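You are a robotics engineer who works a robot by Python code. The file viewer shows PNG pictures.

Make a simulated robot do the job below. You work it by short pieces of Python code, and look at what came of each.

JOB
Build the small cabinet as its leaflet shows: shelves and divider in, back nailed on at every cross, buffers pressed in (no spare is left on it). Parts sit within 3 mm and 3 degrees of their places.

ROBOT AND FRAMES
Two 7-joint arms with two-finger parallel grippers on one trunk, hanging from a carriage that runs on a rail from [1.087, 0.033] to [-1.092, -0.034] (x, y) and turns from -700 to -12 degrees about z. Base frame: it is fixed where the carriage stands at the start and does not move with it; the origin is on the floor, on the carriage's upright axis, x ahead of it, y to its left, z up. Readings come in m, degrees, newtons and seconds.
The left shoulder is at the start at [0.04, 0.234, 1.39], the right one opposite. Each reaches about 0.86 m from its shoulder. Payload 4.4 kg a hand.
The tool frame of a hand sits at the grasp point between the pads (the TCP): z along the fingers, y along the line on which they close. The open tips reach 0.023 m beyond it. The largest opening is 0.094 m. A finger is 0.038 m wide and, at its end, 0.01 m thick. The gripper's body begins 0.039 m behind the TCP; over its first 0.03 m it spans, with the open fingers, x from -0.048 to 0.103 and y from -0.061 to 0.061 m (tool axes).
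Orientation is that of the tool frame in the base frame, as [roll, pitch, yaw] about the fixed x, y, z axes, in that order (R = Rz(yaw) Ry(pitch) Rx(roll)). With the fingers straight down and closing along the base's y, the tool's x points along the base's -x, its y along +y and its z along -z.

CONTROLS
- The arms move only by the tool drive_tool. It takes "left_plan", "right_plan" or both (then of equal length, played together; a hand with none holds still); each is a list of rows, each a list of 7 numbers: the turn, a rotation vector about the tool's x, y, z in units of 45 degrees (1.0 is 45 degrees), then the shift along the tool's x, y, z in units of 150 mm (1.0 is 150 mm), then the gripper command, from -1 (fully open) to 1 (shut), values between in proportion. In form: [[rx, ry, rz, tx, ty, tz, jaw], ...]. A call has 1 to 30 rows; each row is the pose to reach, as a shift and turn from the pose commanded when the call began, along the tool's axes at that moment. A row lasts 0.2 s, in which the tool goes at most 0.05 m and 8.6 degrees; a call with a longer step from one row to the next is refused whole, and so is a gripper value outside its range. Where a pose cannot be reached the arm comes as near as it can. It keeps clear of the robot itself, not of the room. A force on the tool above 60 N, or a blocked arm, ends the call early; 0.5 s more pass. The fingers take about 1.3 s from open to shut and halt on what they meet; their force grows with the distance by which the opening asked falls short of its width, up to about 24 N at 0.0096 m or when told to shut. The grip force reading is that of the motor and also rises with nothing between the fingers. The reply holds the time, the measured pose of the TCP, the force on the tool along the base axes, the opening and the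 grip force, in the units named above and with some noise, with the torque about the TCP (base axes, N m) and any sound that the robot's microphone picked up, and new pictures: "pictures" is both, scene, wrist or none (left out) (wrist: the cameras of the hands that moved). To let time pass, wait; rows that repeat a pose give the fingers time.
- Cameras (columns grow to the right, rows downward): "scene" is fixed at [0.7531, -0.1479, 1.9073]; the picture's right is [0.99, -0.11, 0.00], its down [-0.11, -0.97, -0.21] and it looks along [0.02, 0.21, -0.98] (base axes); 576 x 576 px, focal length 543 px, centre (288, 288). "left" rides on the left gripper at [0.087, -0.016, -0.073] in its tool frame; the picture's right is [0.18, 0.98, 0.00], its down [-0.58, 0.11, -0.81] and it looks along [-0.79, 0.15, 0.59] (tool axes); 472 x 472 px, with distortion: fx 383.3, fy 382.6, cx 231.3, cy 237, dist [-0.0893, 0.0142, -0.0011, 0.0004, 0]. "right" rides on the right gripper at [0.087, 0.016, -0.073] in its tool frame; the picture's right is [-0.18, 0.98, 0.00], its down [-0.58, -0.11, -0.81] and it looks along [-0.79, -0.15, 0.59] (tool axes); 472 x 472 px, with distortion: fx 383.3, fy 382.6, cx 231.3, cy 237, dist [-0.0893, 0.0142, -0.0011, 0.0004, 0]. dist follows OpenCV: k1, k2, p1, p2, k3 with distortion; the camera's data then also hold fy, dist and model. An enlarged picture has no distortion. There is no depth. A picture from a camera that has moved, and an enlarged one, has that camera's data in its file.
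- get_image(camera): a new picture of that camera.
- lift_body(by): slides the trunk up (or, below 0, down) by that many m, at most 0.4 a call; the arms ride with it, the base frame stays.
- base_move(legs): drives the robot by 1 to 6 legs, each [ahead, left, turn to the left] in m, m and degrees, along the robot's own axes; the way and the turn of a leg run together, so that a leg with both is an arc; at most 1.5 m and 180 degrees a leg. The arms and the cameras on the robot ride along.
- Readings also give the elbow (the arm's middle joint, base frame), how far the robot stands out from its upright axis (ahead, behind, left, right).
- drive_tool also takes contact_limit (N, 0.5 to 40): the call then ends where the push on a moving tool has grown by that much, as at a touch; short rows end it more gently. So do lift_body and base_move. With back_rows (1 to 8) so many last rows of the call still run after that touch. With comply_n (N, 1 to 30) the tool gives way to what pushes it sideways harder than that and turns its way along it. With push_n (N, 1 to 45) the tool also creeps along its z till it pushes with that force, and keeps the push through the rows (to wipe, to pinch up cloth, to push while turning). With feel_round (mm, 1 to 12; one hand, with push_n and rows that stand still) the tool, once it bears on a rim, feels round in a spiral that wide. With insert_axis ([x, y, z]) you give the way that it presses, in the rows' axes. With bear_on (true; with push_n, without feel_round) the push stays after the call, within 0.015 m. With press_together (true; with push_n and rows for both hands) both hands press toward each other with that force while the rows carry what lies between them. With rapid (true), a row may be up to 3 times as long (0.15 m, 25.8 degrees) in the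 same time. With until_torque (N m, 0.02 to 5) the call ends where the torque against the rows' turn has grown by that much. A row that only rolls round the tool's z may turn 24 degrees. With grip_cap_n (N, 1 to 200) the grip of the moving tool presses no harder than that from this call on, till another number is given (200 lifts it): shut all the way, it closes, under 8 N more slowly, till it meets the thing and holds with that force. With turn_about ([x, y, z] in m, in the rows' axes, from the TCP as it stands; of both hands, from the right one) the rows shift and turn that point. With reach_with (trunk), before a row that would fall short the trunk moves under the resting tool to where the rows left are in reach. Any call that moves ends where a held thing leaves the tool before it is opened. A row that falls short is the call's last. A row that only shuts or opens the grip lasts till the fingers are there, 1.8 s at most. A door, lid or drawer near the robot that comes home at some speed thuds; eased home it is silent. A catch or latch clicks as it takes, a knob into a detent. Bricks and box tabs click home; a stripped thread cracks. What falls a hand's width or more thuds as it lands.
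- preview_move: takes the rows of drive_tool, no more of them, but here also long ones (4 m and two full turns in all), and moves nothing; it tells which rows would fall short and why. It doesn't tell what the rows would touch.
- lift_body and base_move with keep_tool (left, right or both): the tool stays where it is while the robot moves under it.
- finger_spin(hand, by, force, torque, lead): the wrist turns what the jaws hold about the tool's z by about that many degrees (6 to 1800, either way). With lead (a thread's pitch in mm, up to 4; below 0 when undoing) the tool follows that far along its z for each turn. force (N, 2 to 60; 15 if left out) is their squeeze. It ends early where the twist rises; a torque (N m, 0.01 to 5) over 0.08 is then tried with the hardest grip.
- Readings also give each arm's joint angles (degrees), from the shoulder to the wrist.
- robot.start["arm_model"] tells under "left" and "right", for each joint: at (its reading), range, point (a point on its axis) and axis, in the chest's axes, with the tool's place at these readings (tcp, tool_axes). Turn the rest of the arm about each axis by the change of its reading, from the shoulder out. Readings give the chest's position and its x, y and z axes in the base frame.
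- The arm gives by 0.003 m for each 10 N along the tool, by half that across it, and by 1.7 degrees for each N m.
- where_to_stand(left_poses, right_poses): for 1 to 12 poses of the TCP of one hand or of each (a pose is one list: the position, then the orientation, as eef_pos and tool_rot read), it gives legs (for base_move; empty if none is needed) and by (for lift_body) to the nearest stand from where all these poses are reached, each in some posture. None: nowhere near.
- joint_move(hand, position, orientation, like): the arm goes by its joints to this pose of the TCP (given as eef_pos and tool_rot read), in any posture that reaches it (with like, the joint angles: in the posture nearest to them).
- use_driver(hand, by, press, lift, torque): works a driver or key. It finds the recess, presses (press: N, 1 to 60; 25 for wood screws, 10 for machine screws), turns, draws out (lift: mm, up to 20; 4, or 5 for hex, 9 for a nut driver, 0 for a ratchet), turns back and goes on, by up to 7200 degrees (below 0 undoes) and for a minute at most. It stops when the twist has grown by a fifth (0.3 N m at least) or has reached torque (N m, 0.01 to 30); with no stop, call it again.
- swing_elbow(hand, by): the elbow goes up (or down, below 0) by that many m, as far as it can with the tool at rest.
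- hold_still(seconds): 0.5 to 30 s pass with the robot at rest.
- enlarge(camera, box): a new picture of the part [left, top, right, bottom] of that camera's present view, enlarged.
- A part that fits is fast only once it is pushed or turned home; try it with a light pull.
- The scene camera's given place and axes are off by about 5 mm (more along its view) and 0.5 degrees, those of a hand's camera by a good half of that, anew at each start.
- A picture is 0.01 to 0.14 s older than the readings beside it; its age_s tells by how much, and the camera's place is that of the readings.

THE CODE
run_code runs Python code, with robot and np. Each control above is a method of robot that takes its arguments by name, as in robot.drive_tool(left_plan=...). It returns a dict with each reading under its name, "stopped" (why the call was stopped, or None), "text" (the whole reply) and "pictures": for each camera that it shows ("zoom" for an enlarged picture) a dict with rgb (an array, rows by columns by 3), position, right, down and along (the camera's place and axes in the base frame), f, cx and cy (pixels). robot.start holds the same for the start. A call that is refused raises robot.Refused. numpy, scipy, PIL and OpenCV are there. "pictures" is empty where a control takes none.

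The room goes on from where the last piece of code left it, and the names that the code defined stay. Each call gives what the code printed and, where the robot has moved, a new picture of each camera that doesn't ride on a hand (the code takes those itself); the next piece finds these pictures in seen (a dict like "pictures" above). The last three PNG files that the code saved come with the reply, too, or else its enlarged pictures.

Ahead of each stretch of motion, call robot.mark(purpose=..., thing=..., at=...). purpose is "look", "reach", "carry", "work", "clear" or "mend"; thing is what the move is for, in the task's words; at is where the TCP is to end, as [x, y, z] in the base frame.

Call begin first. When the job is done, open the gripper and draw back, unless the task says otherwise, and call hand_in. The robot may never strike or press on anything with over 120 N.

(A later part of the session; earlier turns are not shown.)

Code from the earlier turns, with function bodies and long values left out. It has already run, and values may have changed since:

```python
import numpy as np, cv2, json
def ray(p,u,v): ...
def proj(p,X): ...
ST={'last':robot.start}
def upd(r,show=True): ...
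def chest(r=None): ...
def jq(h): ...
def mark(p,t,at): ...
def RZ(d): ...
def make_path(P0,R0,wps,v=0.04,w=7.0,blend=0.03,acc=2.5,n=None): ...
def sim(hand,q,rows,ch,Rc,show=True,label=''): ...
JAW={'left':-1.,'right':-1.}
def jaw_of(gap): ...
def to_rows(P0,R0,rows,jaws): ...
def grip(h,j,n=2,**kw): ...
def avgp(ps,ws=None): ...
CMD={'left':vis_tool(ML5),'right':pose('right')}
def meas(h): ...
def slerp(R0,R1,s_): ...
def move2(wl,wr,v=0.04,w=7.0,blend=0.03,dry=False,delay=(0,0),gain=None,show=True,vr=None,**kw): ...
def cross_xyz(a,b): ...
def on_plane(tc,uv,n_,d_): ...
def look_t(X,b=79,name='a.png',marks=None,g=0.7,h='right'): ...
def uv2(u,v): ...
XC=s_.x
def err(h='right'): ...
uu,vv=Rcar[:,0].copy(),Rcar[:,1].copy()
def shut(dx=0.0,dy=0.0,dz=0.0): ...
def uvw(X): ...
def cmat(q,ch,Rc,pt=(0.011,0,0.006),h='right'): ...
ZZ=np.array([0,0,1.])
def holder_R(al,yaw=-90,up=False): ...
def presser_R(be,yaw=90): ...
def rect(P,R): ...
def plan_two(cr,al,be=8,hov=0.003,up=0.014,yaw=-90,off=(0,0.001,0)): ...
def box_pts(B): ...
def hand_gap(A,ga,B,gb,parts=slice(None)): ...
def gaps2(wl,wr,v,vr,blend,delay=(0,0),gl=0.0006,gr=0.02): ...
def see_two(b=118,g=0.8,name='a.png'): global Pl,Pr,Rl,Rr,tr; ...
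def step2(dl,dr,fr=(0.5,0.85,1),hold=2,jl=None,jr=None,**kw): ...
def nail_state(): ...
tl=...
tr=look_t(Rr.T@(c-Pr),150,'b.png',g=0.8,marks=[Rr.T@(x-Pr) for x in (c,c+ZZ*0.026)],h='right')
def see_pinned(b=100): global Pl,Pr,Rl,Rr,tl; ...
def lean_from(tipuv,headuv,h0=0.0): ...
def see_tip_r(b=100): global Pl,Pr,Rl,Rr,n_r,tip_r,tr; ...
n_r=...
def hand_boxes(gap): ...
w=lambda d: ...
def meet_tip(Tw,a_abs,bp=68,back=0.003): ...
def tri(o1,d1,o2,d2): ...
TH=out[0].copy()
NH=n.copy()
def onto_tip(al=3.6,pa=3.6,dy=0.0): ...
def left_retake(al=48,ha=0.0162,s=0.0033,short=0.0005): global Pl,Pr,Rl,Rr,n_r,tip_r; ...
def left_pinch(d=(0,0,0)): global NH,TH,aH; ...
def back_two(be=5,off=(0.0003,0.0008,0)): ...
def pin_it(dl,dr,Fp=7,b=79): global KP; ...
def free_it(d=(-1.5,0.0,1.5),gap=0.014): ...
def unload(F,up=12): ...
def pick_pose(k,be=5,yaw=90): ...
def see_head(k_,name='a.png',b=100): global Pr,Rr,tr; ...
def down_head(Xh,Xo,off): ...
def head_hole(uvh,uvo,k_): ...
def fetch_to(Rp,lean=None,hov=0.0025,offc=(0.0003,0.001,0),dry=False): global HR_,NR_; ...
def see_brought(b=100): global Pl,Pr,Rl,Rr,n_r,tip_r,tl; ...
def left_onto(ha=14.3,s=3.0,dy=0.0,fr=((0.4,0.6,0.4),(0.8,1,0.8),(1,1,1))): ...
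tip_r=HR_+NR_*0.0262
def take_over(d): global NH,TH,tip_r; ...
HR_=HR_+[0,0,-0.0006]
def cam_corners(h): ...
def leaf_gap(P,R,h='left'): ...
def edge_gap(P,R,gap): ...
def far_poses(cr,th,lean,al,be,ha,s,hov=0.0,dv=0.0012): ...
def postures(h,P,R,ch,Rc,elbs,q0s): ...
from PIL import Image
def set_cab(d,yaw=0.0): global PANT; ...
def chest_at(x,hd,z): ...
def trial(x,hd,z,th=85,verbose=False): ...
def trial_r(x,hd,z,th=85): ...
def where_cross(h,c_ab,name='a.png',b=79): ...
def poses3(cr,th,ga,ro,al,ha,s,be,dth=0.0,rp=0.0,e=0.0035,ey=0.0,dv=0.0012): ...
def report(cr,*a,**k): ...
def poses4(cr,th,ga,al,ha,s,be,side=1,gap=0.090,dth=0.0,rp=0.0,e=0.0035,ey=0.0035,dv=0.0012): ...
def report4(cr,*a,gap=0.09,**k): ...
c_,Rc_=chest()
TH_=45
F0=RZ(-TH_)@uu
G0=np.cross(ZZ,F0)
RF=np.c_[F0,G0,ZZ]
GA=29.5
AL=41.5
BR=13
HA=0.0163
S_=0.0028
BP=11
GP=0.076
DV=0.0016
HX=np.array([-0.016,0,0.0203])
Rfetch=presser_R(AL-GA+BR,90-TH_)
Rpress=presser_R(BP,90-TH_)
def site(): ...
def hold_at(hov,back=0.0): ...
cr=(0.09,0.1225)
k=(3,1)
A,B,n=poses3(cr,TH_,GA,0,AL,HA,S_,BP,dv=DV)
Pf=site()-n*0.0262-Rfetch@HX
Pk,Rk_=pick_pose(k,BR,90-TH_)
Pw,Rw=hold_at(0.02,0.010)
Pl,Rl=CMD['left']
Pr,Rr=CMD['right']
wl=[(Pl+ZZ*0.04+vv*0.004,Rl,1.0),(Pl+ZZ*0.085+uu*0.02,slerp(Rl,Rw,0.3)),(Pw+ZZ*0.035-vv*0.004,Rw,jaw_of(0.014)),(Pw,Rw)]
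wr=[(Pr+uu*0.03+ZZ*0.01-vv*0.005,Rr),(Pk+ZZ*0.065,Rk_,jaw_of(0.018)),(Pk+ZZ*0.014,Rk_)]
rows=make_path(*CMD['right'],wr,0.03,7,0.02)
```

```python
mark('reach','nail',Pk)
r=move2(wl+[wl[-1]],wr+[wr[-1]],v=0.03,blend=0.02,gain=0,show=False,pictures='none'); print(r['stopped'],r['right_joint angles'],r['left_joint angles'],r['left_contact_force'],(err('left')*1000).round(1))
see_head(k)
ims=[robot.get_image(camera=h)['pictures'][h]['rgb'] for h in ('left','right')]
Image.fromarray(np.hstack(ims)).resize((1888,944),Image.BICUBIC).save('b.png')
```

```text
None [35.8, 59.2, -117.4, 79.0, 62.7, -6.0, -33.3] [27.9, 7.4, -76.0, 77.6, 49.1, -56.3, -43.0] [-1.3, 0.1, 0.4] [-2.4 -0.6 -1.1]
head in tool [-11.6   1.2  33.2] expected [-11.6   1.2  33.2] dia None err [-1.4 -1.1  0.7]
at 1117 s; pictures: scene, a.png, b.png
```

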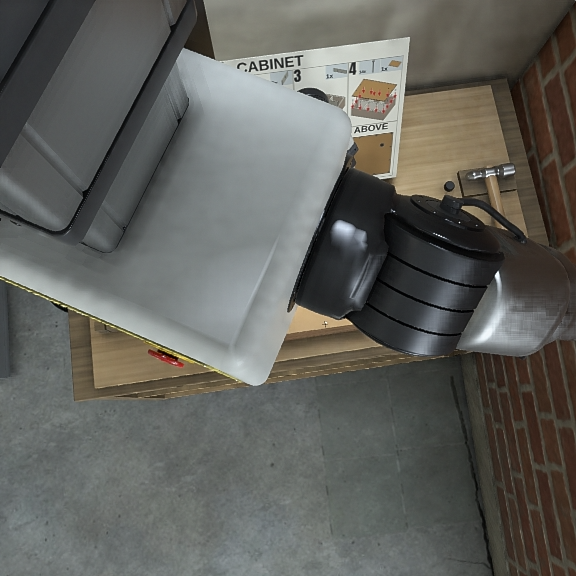

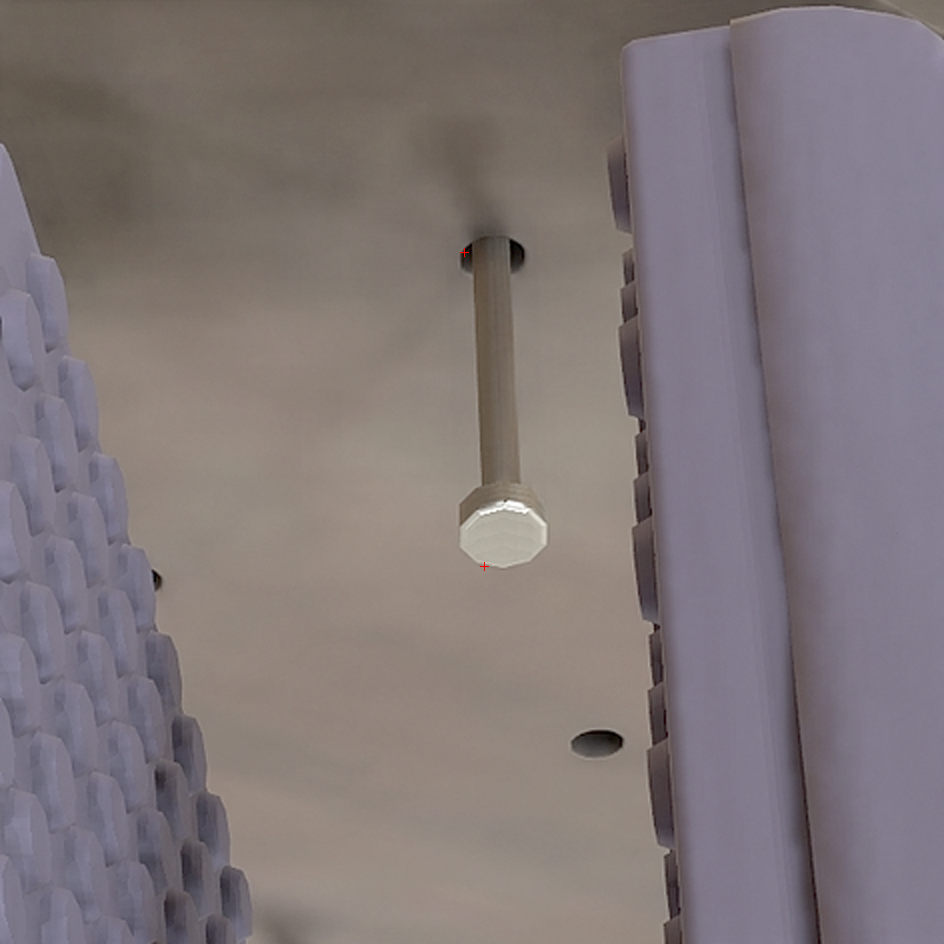

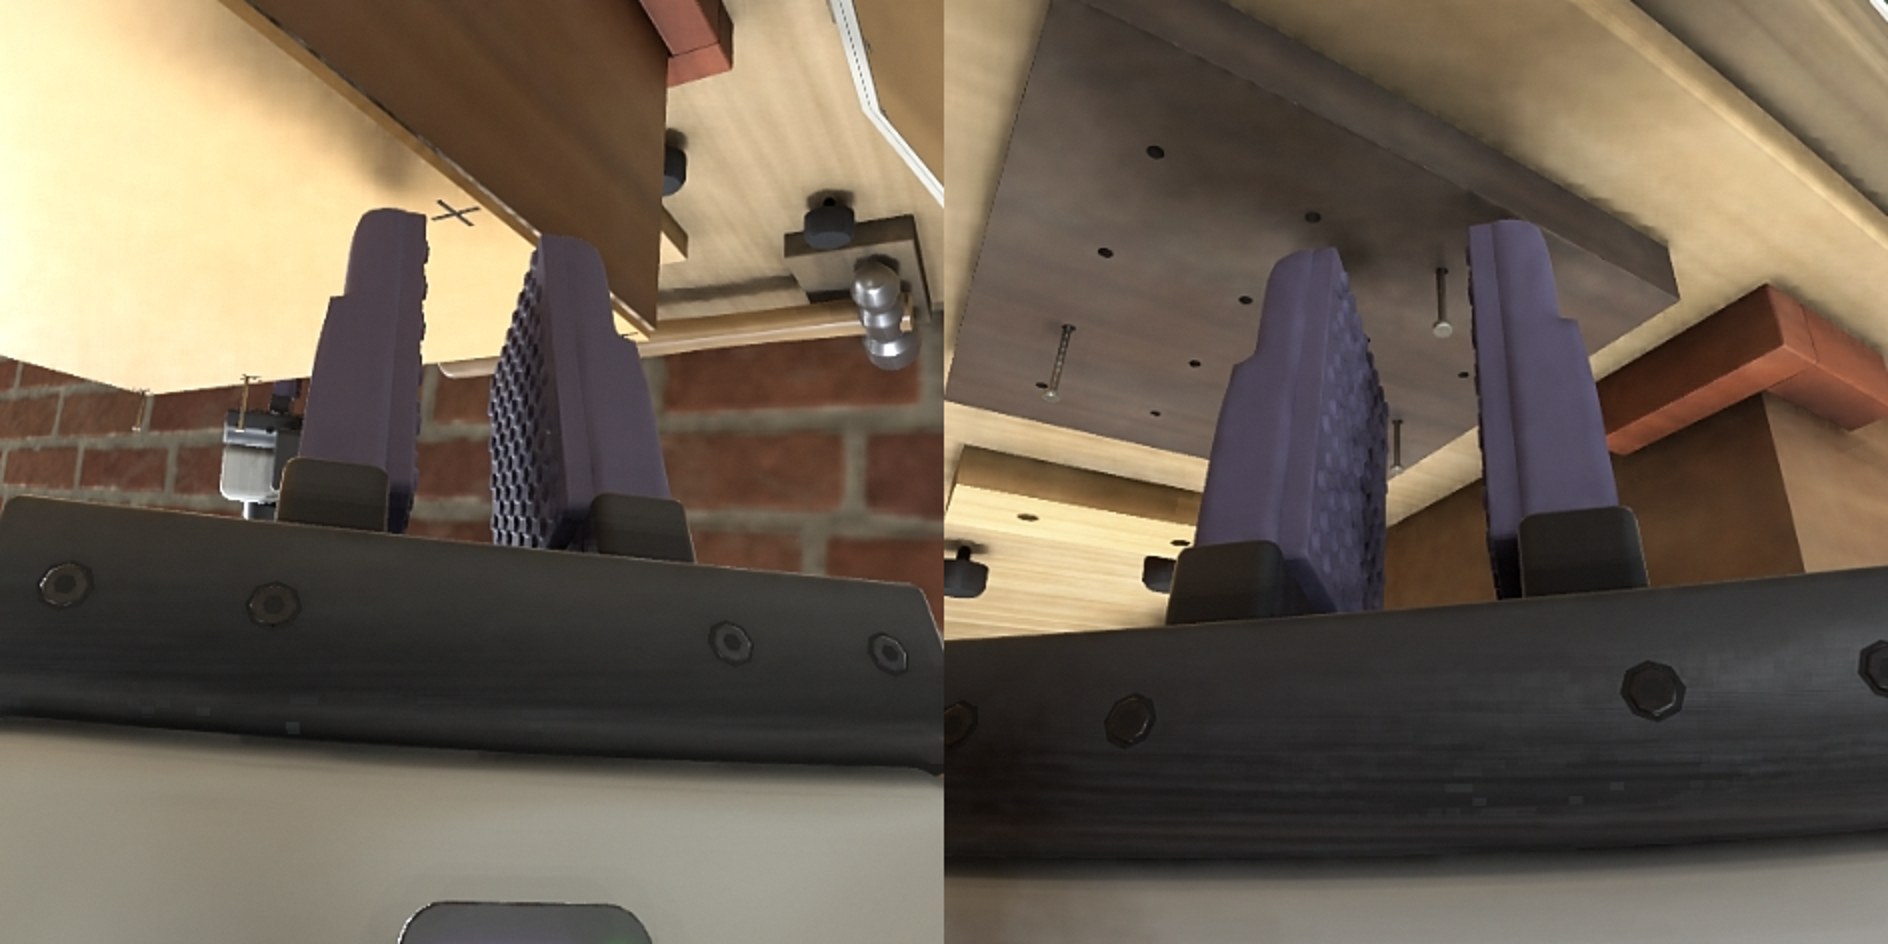

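```python
Xh,Xo,off=head_hole((504,536),(492,257),k)
X=down_head(Xh,Xo,off)
```

```text
head [-9.8  2.2 32.8] hole [-10.3   2.1  50. ] head off the hole [ 3.  -3.1  0. ]
move [ 5.5  1.7 12.8]
F [0.4, 0.5, 0.4] gap 0.0177 err [-2.  -1.1  1.3] 
head in tool [-16.5  -0.6  19.8] expected [-16.5  -0.6  19.8] dia None err [-2.  -1.1  1.3]
at 1118 s; pictures: scene, a.png
```

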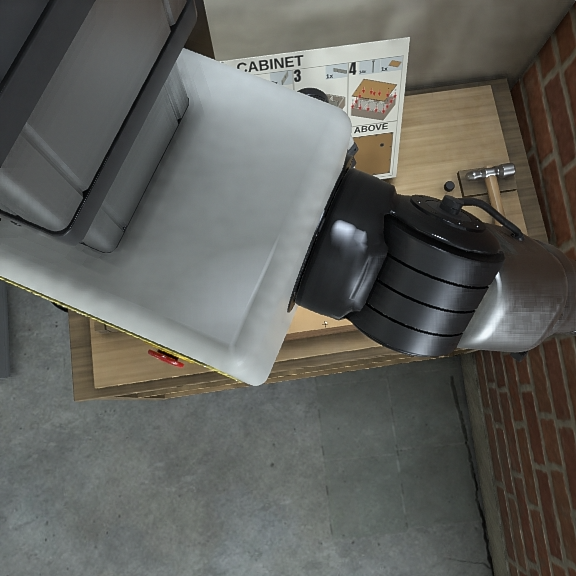

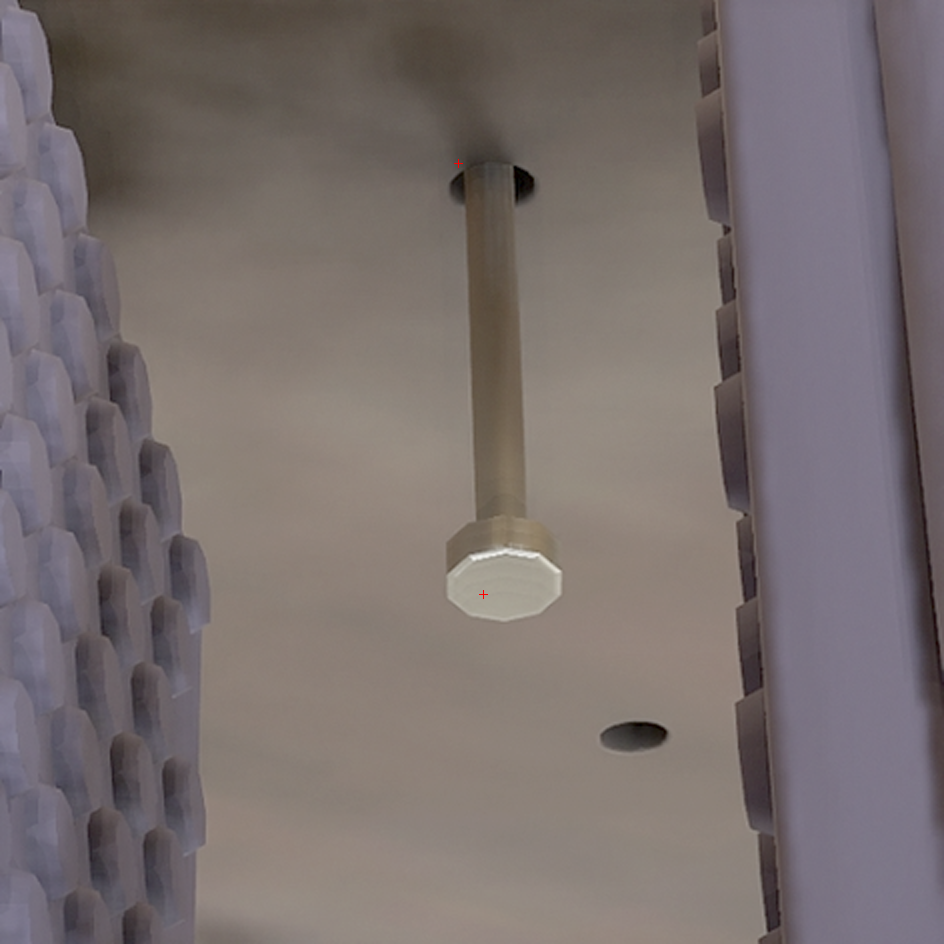

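```python
Xh,Xo,off=head_hole((504,585),(492,185),k)
o,d=ray(tr,*uv2(504,585)); print('by size',((o+d/np.linalg.norm(d)*(tr['f']*2*0.0036/116))*1000).round(1))
def fetch_far(hov=0.020,dry=False,pre=(0,0,0)):
    global HR_,NR_
    P,R=CMD['right']; pre=np.array(pre,float); HR_=np.array([Xh[0]-pre[0]*0.001,0,Xh[2]-pre[2]*0.001]); NR_=R.T@(-ZZ); T_=HR_+NR_*0.0262
    Pe=site()+ZZ*hov-Rfetch@T_
    if not dry:
        r=shut(*pre)
        if r['right_finger_gap']<0.0015: return
        P,R=CMD['right']
    o=-R[:,0]*(off@R[:,0]); o[2]=0
    P2=np.r_[P[:2]+o[:2]+[-0.003,0.003],0.96]; P3=Pe+F0*0.02+ZZ*0.025
    rows=make_path(P+o+ZZ*0.02,R,[(P2,R),(np.r_[P2[:2]*0.75+P3[:2]*0.25,0.985],slerp(R,Rfetch,0.3)),(P3,Rfetch),(Pe+F0*0.005+ZZ*0.005,Rfetch),(Pe,Rfetch)],0.04,7,0.016)
    rows=[(P+o*0.8+ZZ*0.002,R,0),(P+o+ZZ*0.008,R,0),(P+o+ZZ*0.02,R,0)]+rows+[rows[-1]]
    tips=np.array([x[0]+x[1]@T_ for x in rows]); print('lowest tip over the right column',tips[(tips[:,0]<1.04)&(tips[:,0]>0.97),2].min().round(4),'gap to left',round(min(hand_gap(CMD['left'],0.016,x[:2],0.003) for x in rows[-6:]),4))
    sim('right',jq('right'),rows,*chest(),label='sim')
    if dry: return
    mark('carry','nail',Pe); r=robot.drive_tool(right_plan=to_rows(P,R,rows,[1.0]*len(rows)),pictures='none'); upd(r,False); CMD['right']=rows[-1][:2]
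    print(len(rows),r['stopped'],r['right_finger_gap'],r['right_contact_force'],'err',(err()*1000).round(1)); see_brought()
fetch_far(dry=True)
```

```text
head [-16.1   0.1  19.7] hole [-16.4   0.1  36.9] head off the hole [ 3.  -2.9  0. ]
by size [-20.4  -0.4  23.4]
lowest tip over the right column 0.9351 gap to left 0.0087
sim 18 rows q [ 38.  47. -96. 104.  42. -36.  -5.] elb [ 1.166 -0.04   1.269] err 0.0 0.0 margin 26.0 j 3 {'nails': (0.037, 'cam')}
at 1118 s; pictures: none, as the robot has not moved
```

```python
Xh=np.array([-0.0164,0,0.0200]); fetch_far()
```

```text
shut 0.002 24.1 [-0.4, -1.1, 0.2]
lowest tip over the right column 0.935 gap to left 0.0092
sim 18 rows q [ 38.  47. -96. 104.  42. -36.  -5.] elb [ 1.166 -0.041  1.27 ] err 0.0 0.0 margin 26.0 j 3 {'nails': (0.037, 'cam')}
18 None 0.002 [0.7, -0.2, 0.2] err [-1.7  0.1  3.4]
tip-cross [-2.1  3.6 17.5] tip in left [-8.8  0.3 40. ] ha 19.5 s -3.4 al 41.1 err l [-2.5 -0.6 -1. ]
marks [[507.0, -160.0], [510.0, 195.0], [433.0, 814.0]]
at 1123 s; pictures: scene, a.png
```

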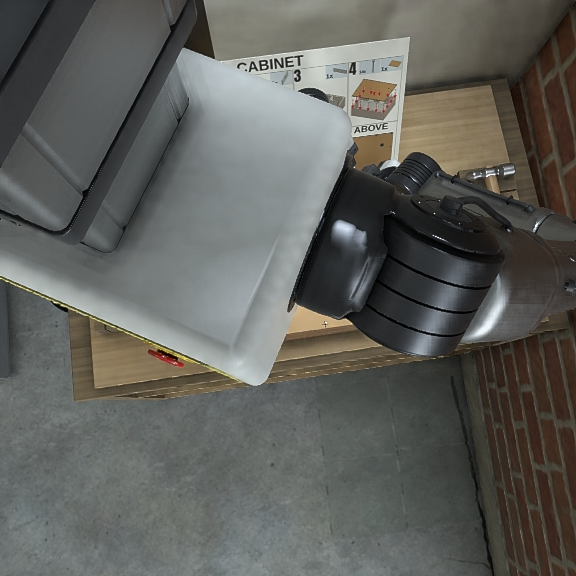

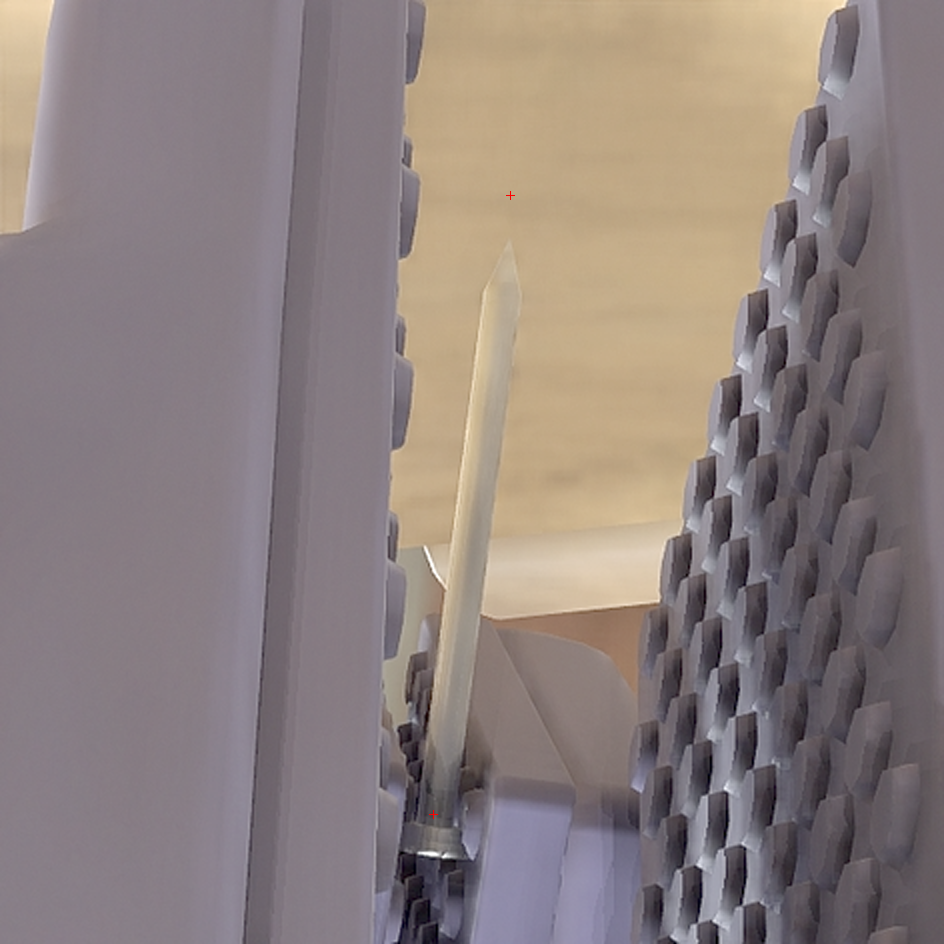

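```python
g_=ST['last']['left_finger_gap']/2; print(g_)
mk=[[-0.019,g_,0.023],[-0.019,g_,0.010],[0.0,g_,0.023],[0.019,g_,0.023],[0.019,-g_,0.023],[-0.019,-g_,0.023]]
t2=look_t([-0.005,0,0.023],190,'b.png',g=0.7,marks=mk,h='left')
W=where_cross('left',cr,'c.png')
for uv in ((510,240),(437,860)):
    o,d=ray(tl,*uv2(*uv)); Tl=Rl.T@(Pr+Rr@tip_r-Pl); nl=Rl.T@Rr@n_r; f=np.array([-nl[2],0,nl[0]]); X=on_plane(tl,uv2(*uv),f,Tl@f); print('along',((X-Tl)@nl*1000).round(1),'y',(X[1]*1000).round(1))
```

```text
0.0071
left (0.09, 0.1225) seen - model [ 0.1 -0.2 -0. ] score 0.84
along -1.9 y 0.6
along -28.1 y 0.7
at 1123 s; pictures: b.png, c.png
```

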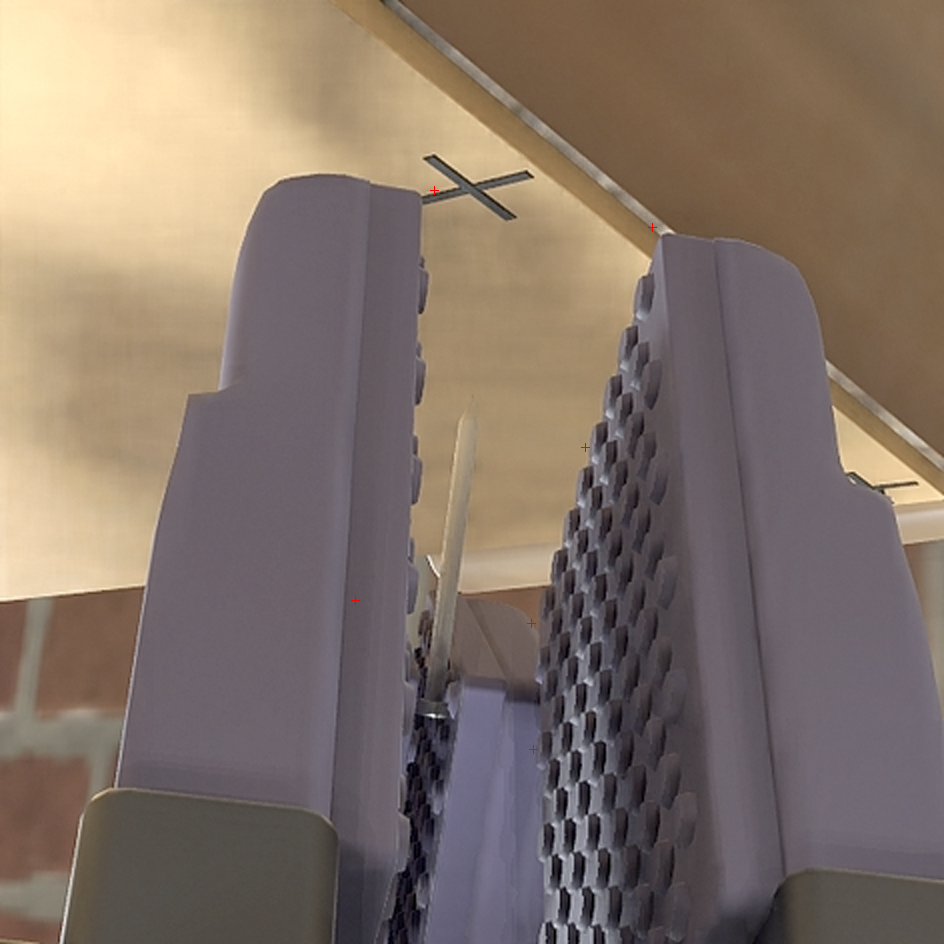

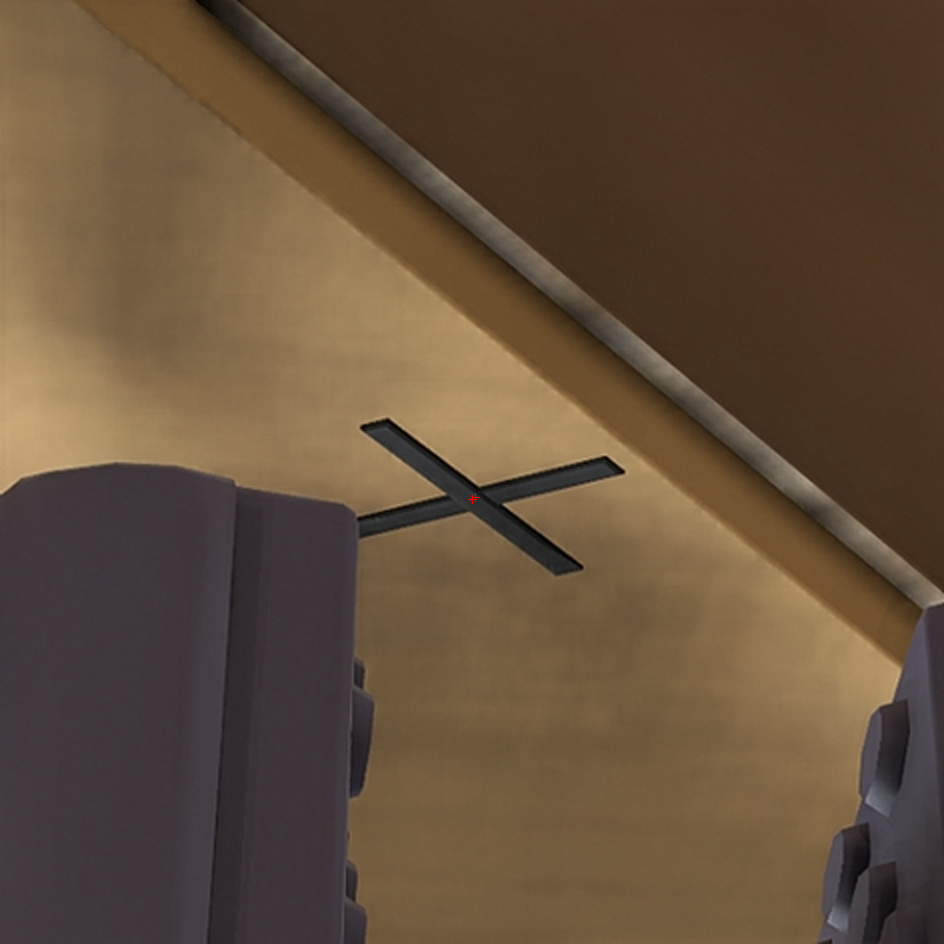

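```python
HR_=HR_-NR_*0.0019; tip_r=HR_+NR_*0.0262; DV=0.0010
left_onto(16.0,2.7,0.6)
```

```text
move [-3.6  0.9  5.3]
F [-0.04, -0.18, -0.01] gap 0.0142 err [-1.1 -1.7 -1.7] 
[0.02, -0.14, -0.19]
tip-cross [-1.8  3.6 19.8] tip in left [-7.9  0.7 33.5] ha 15.2 s 1.5 al 41.1 err l [-1.1 -1.7 -1.7]
marks [[511.0, -232.0], [512.0, 189.0], [433.0, 827.0]]
at 1124 s; pictures: scene, a.png
```

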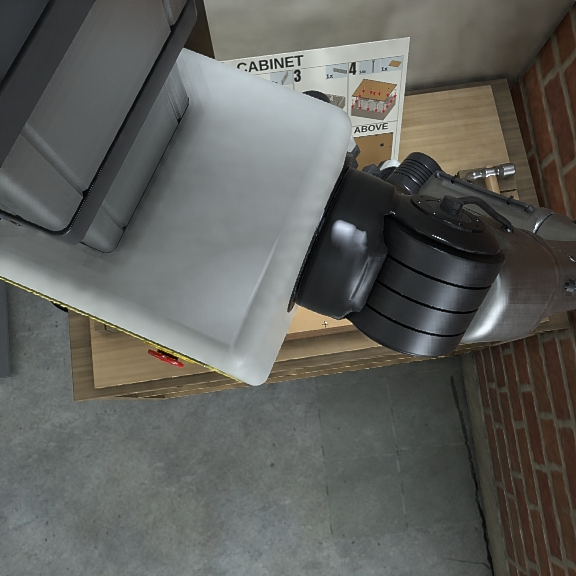

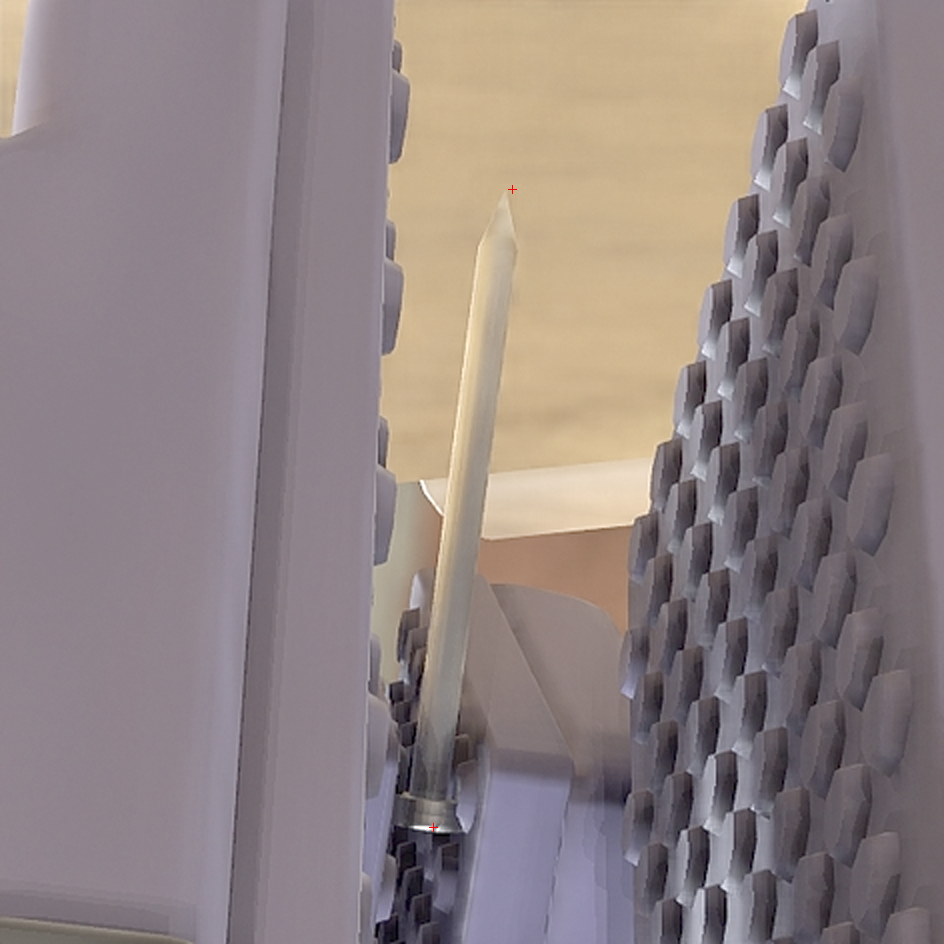

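```python
def grab(d):
    global TH,NH
    P,R=CMD['left']; d=np.array(d,float)*0.001
    r=robot.drive_tool(left_plan=[[0,0,0,*(d/0.15),JAW['left']]]*(3 if np.linalg.norm(d)>0 else 0)+[[0,0,0,*(d/0.15),1]]*2,pictures='none'); upd(r,False); JAW['left']=1.0; CMD['left']=(P+R@d,R)
    print(r['left_finger_gap'],r['left_grasp_force'],r.get('left_mean force'),r.get('right_mean force')); see_brought()
    TH=Rl.T@(Pr+Rr@tip_r-Pl); TH[1]=0; NH=Rl.T@Rr@n_r; NH[1]=0
grab((-1.9,0.4,0.3))
```

```text
0.0096 24.2 [-0.79, -0.72, -0.03] [0.89, 0.7, -0.03]
tip-cross [-1.8  3.5 19.6] tip in left [-5.9 -1.  33. ] ha 16.1 s 3.3 al 41.1 err l [-1.2 -0.4 -1.3]
marks [[519.0, -241.0], [517.0, 182.0], [436.0, 829.0]]
at 1131 s; pictures: scene, a.png
```

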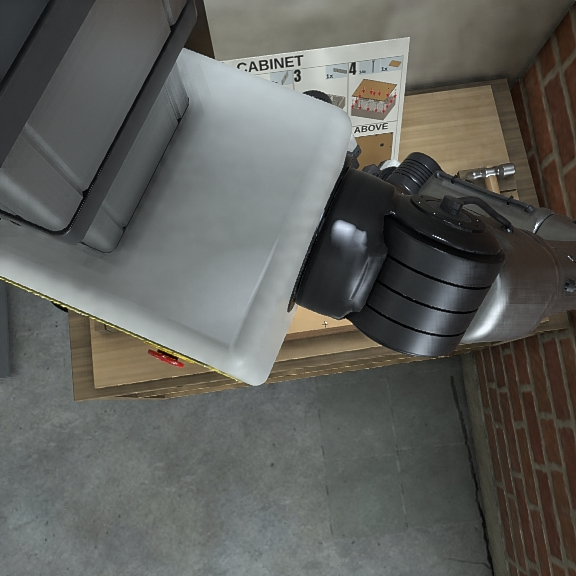

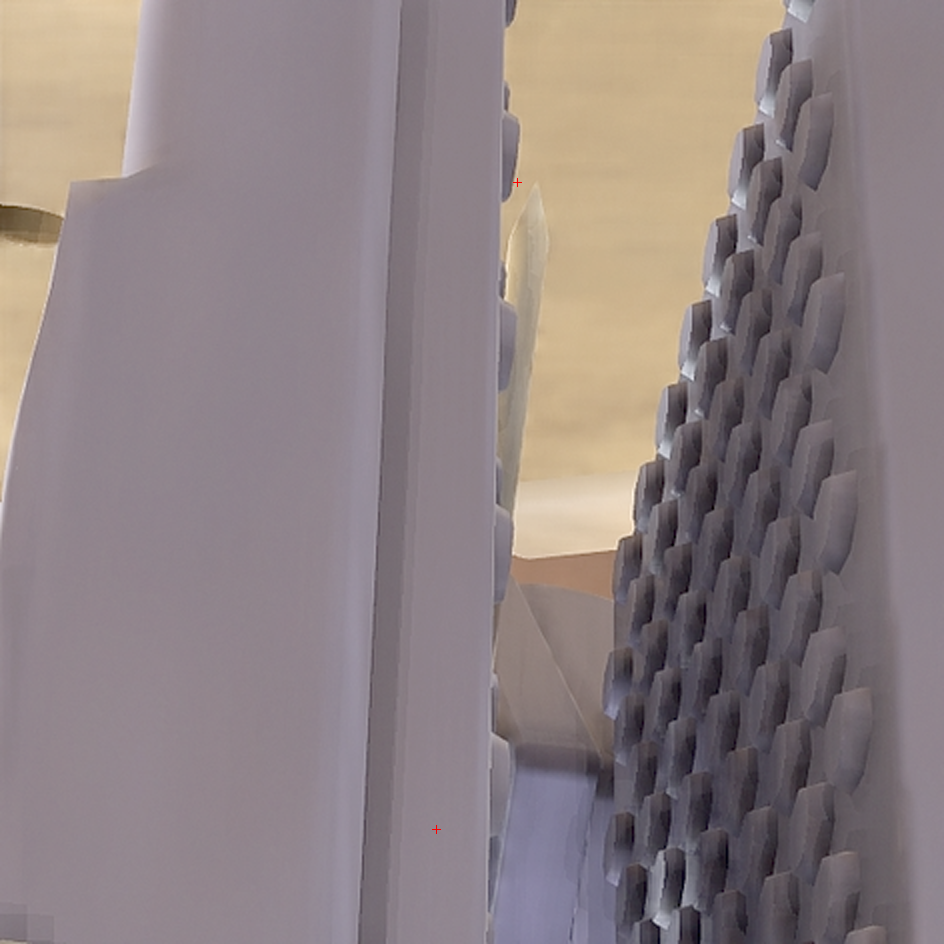

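```python
mark('mend','nail',CMD['left'][0])
r=grip('left',jaw_of(0.014),1,pictures='none') if False else None
P,R=CMD['left']; j=jaw_of(0.014); d=np.array([1.5,-0.3,0.0])*0.001
r=robot.drive_tool(left_plan=[[0,0,0,0,0,0,j]]+[[0,0,0,*(d/0.15),j]]*3,pictures='none'); upd(r,False); JAW['left']=j; CMD['left']=(P+R@d,R)
print(r['left_finger_gap'],r['right_finger_gap'],r.get('left_mean force'),r.get('right_mean force'),r['time_s']); see_brought()
```

```text
0.0145 0.0022 [-0.03, 0.01, 0.29] [0.17, 0.12, 0.13] 1133.2
tip-cross [-1.9  3.6 19.8] tip in left [-7.3 -0.2 31.8] ha 14.3 s 3.1 al 41.1 err l [-1.2 -0.8 -0.3]
marks [[512.0, -242.0], [512.0, 183.0], [431.0, 828.0]]
at 1133 s; pictures: scene, a.png
```

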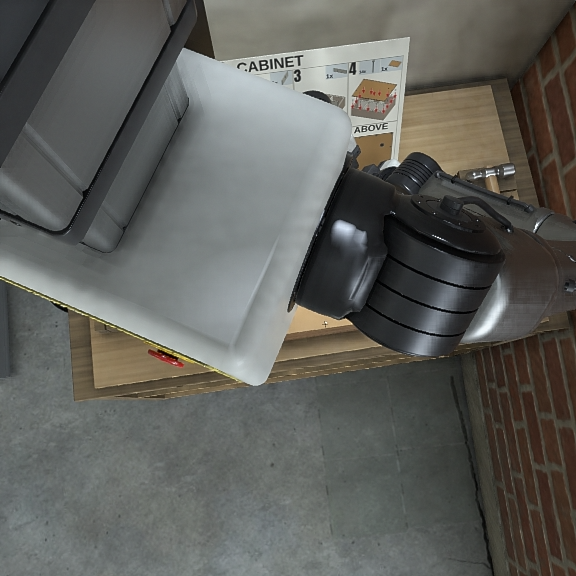

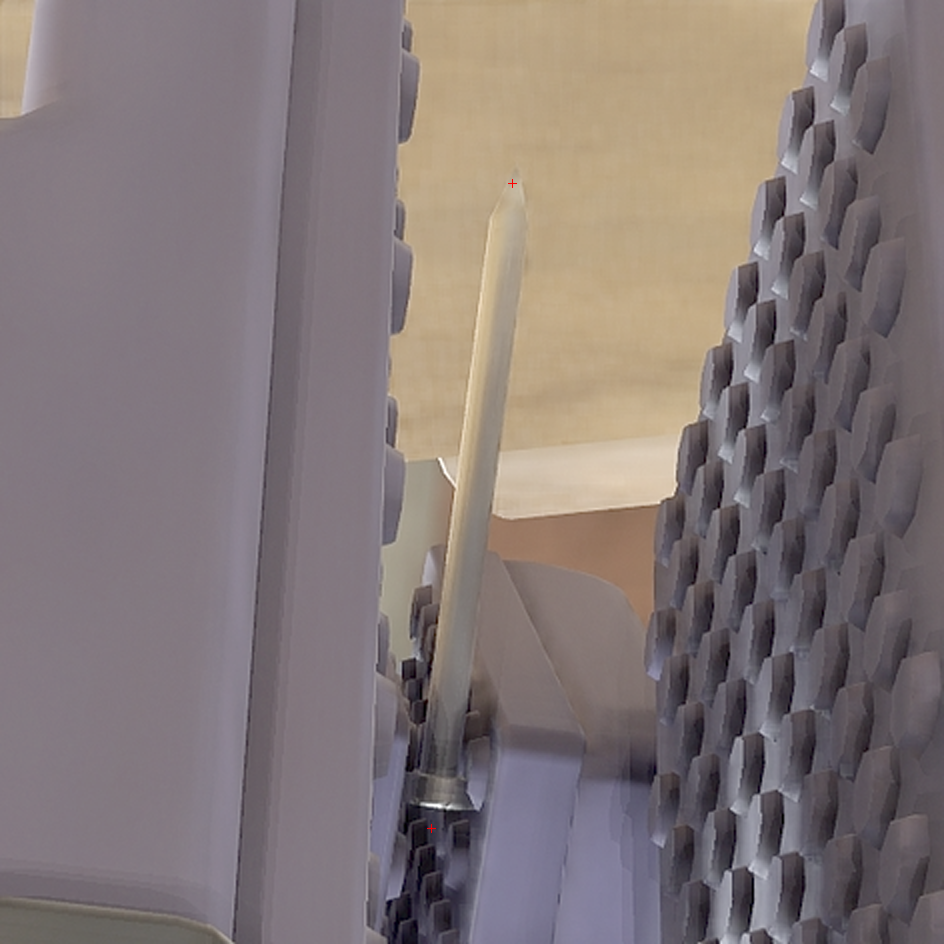

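```python
HR_=HR_+NR_*0.0005
grab((0,0,0))
```

```text
0.0008 22.9 [-0.09, -0.15, 0.15] [-0.09, -0.07, 0.07]
tip-cross [-1.9  3.7 19.3] tip in left [-7.  -0.2 32.2] ha 14.8 s 3.0 al 41.1 err l [-1.2 -0.8 -0.3]
marks [[512.0, -233.0], [512.0, 181.0], [432.0, 827.0]]
at 1134 s; pictures: scene, a.png
```

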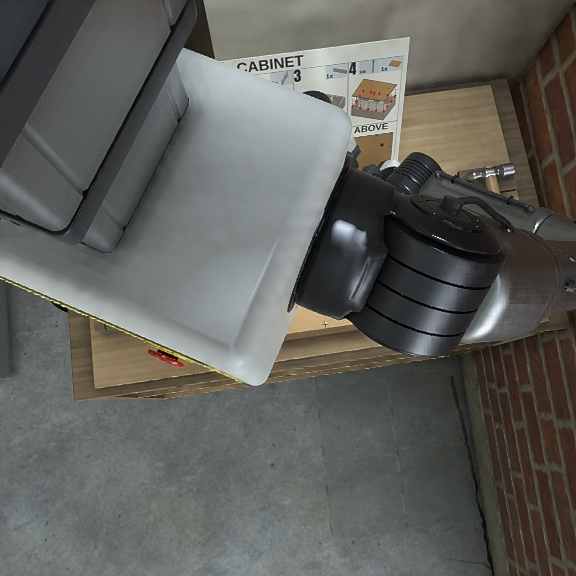

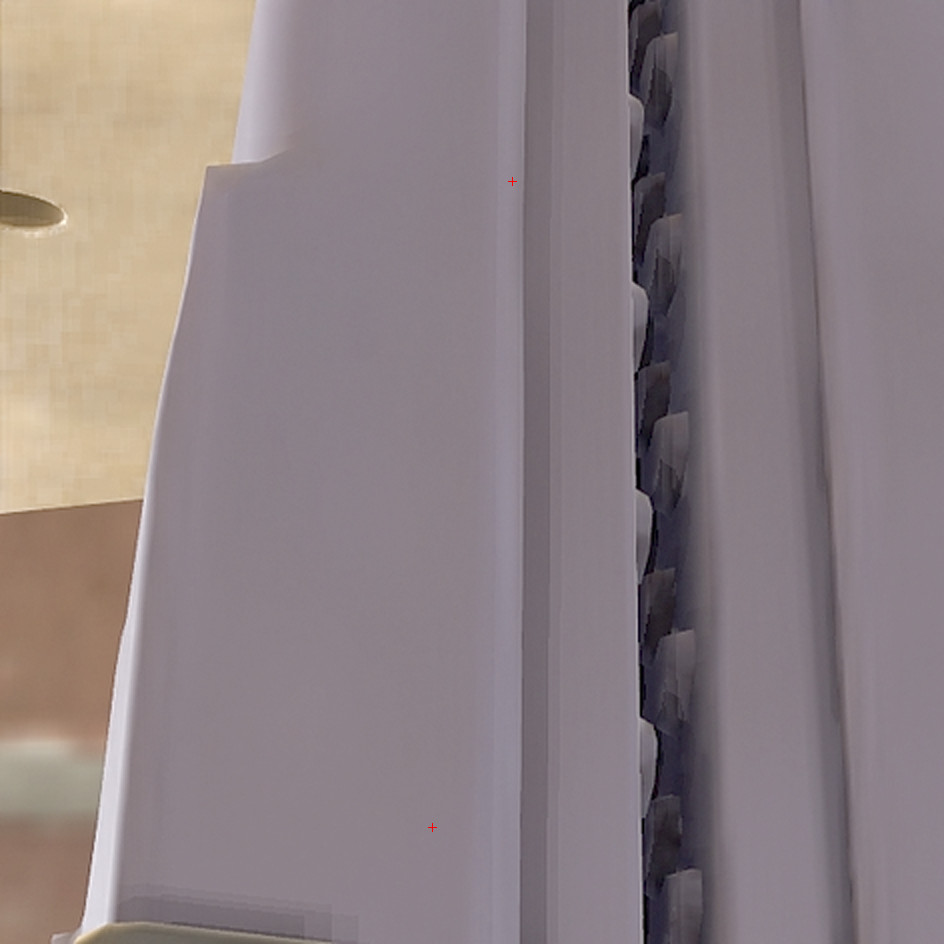

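```python
PP=np.array([-0.0155,GP/2+0.0026,0.023]); GL=0.088
TH=TH+NH*0.0002
def lower_both(ga=28.6,th=45.5,hov=0.0025,above=0.007,dry=False):
    Rh=holder_R(ga,-90-th); Pl,Rl=CMD['left']; Pr,Rr=CMD['right']; El=Rl@err('left')
    Pe=site()+ZZ*hov-Rh@TH; n=Rh@NH; H=site()+ZZ*hov-n*0.0262; Pp=H-Rpress@(PP+[0.001,0,above])
    print('lean',np.degrees(np.arccos(-n[2])).round(1),'edge when down',round(edge_gap(Pe-ZZ*hov+vv*(0.0013-DV),Rh,0.002)*1000,1),'leaf',np.round(leaf_gap(Pe-ZZ*hov,Rh),4))
    up=-(Rr@NR_); P1=Pr+up*0.007+F0*0.003
    wr=[(P1,Rr,jaw_of(0.03)),(np.r_[Pp[:2]+F0[:2]*0.007,P1[2]],slerp(Rr,Rpress,0.15),jaw_of(GL)),(Pp,Rpress)]
    wl=[(Pe-El*0.5,Rh)]
    a=[CMD['left']]*2+[x[:2] for x in make_path(*CMD['left'],wl,0.004,7,0.005)]; b=[x[:2] for x in make_path(*CMD['right'],wr,0.014,4,0.008)]
    N=max(len(a),len(b))+2; a+=[a[-1]]*(N-len(a)); b+=[b[-1]]*(N-len(b))
    print('body gaps',[round(hand_gap(x,0.001,y,GL,slice(2,None))*1000,1) for x,y in zip(a,b)],'finger over head',[round((y[1].T@(x[0]+x[1]@(TH-NH*0.0262)-y[0]))[2]*1000-23,1) for x,y in zip(a,b)])
    if dry: return
    j=jaw_of(0.016); mark('carry','nail',Pe)
    r=robot.drive_tool(right_plan=[[0,0,0,0,0,0,j]],pictures='none'); upd(r,False)
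    js=[jaw_of(0.03)]+[jaw_of(GL)]*(N-1)
    r=robot.drive_tool(left_plan=to_rows(Pl,Rl,a,[1.0]*N),right_plan=to_rows(Pr,Rr,b,js),pictures='none'); upd(r,False); CMD['left']=a[-1]; CMD['right']=b[-1]; JAW['right']=js[-1]
    print(r['stopped'],r['left_finger_gap'],r['left_grasp_force'],r['right_finger_gap'],r.get('left_mean force'),r.get('right_mean force')); see_far()
def state_far():
    global Pl,Rl,Pr,Rr
    Pl,Rl=avgp(list(meas('left'))); Pr,Rr=avgp(list(meas('right'))); c=site(); T=Pl+Rl@TH; Hd=T-Rl@NH*0.0262
    print('FGZ: tip',(RF.T@(T-c)*1000).round(1),'head',(RF.T@(Hd-c)*1000).round(1),'finger',(RF.T@(Pr+Rr@PP-c)*1000).round(1),'head in right',(Rr.T@(Hd-Pr)*1000).round(1)); return c,T,Hd
def see_far(b=100,name='a.png',g=0.75):
    global tr
    c,T,Hd=state_far(); mk=[Rr.T@(x-Pr) for x in (cross_xyz(*cr),T,Hd)]; tr=look_t((mk[0]+mk[2])/2,b,name,g=g,marks=mk,h='right'); print('marks',(proj(tr,mk)*2+.5).round(0).tolist())
lower_both(dry=True)
```

```text
lean 12.5 edge when down -0.4 leaf [0.0052 0.0363 0.0565]
body gaps [10.7, 14.4, 14.7, 14.3, 12.3, 6.6, 3.9, 4.0, 4.0, 4.0, 4.0] finger over head [np.float64(2.7), np.float64(7.0), np.float64(8.4), np.float64(9.9), np.float64(11.1), np.float64(9.7), np.float64(8.4), np.float64(7.7), np.float64(7.5), np.float64(7.5), np.float64(7.5)]
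at 1134 s; pictures: none, as the robot has not moved
```

```python
lower_both()
ims=[robot.get_image(camera=h)['pictures'][h]['rgb'] for h in ('left','right')]
Image.fromarray(np.hstack(ims)).resize((1888,944),Image.BICUBIC).save('b.png')
```

```text
lean 12.5 edge when down -0.4 leaf [0.0052 0.0363 0.0565]
body gaps [10.7, 14.4, 14.7, 14.3, 12.3, 6.6, 3.9, 4.0, 4.0, 4.0, 4.0] finger over head [np.float64(2.7), np.float64(7.0), np.float64(8.4), np.float64(9.9), np.float64(11.1), np.float64(9.7), np.float64(8.4), np.float64(7.7), np.float64(7.5), np.float64(7.5), np.float64(7.5)]
None 0.0008 22.5 0.088 [0.0, -0.02, -0.09] [0.11, 0.42, -0.51]
FGZ: tip [2.1 0.7 4.2] head [ 7.8  0.6 29.8] finger [ 4.9  0.6 33.5] head in right [-12.   40.6  26. ]
marks [[400.0, 272.0], [385.0, 330.0], [515.0, 750.0]]
at 1137 s; pictures: scene, a.png, b.png
```

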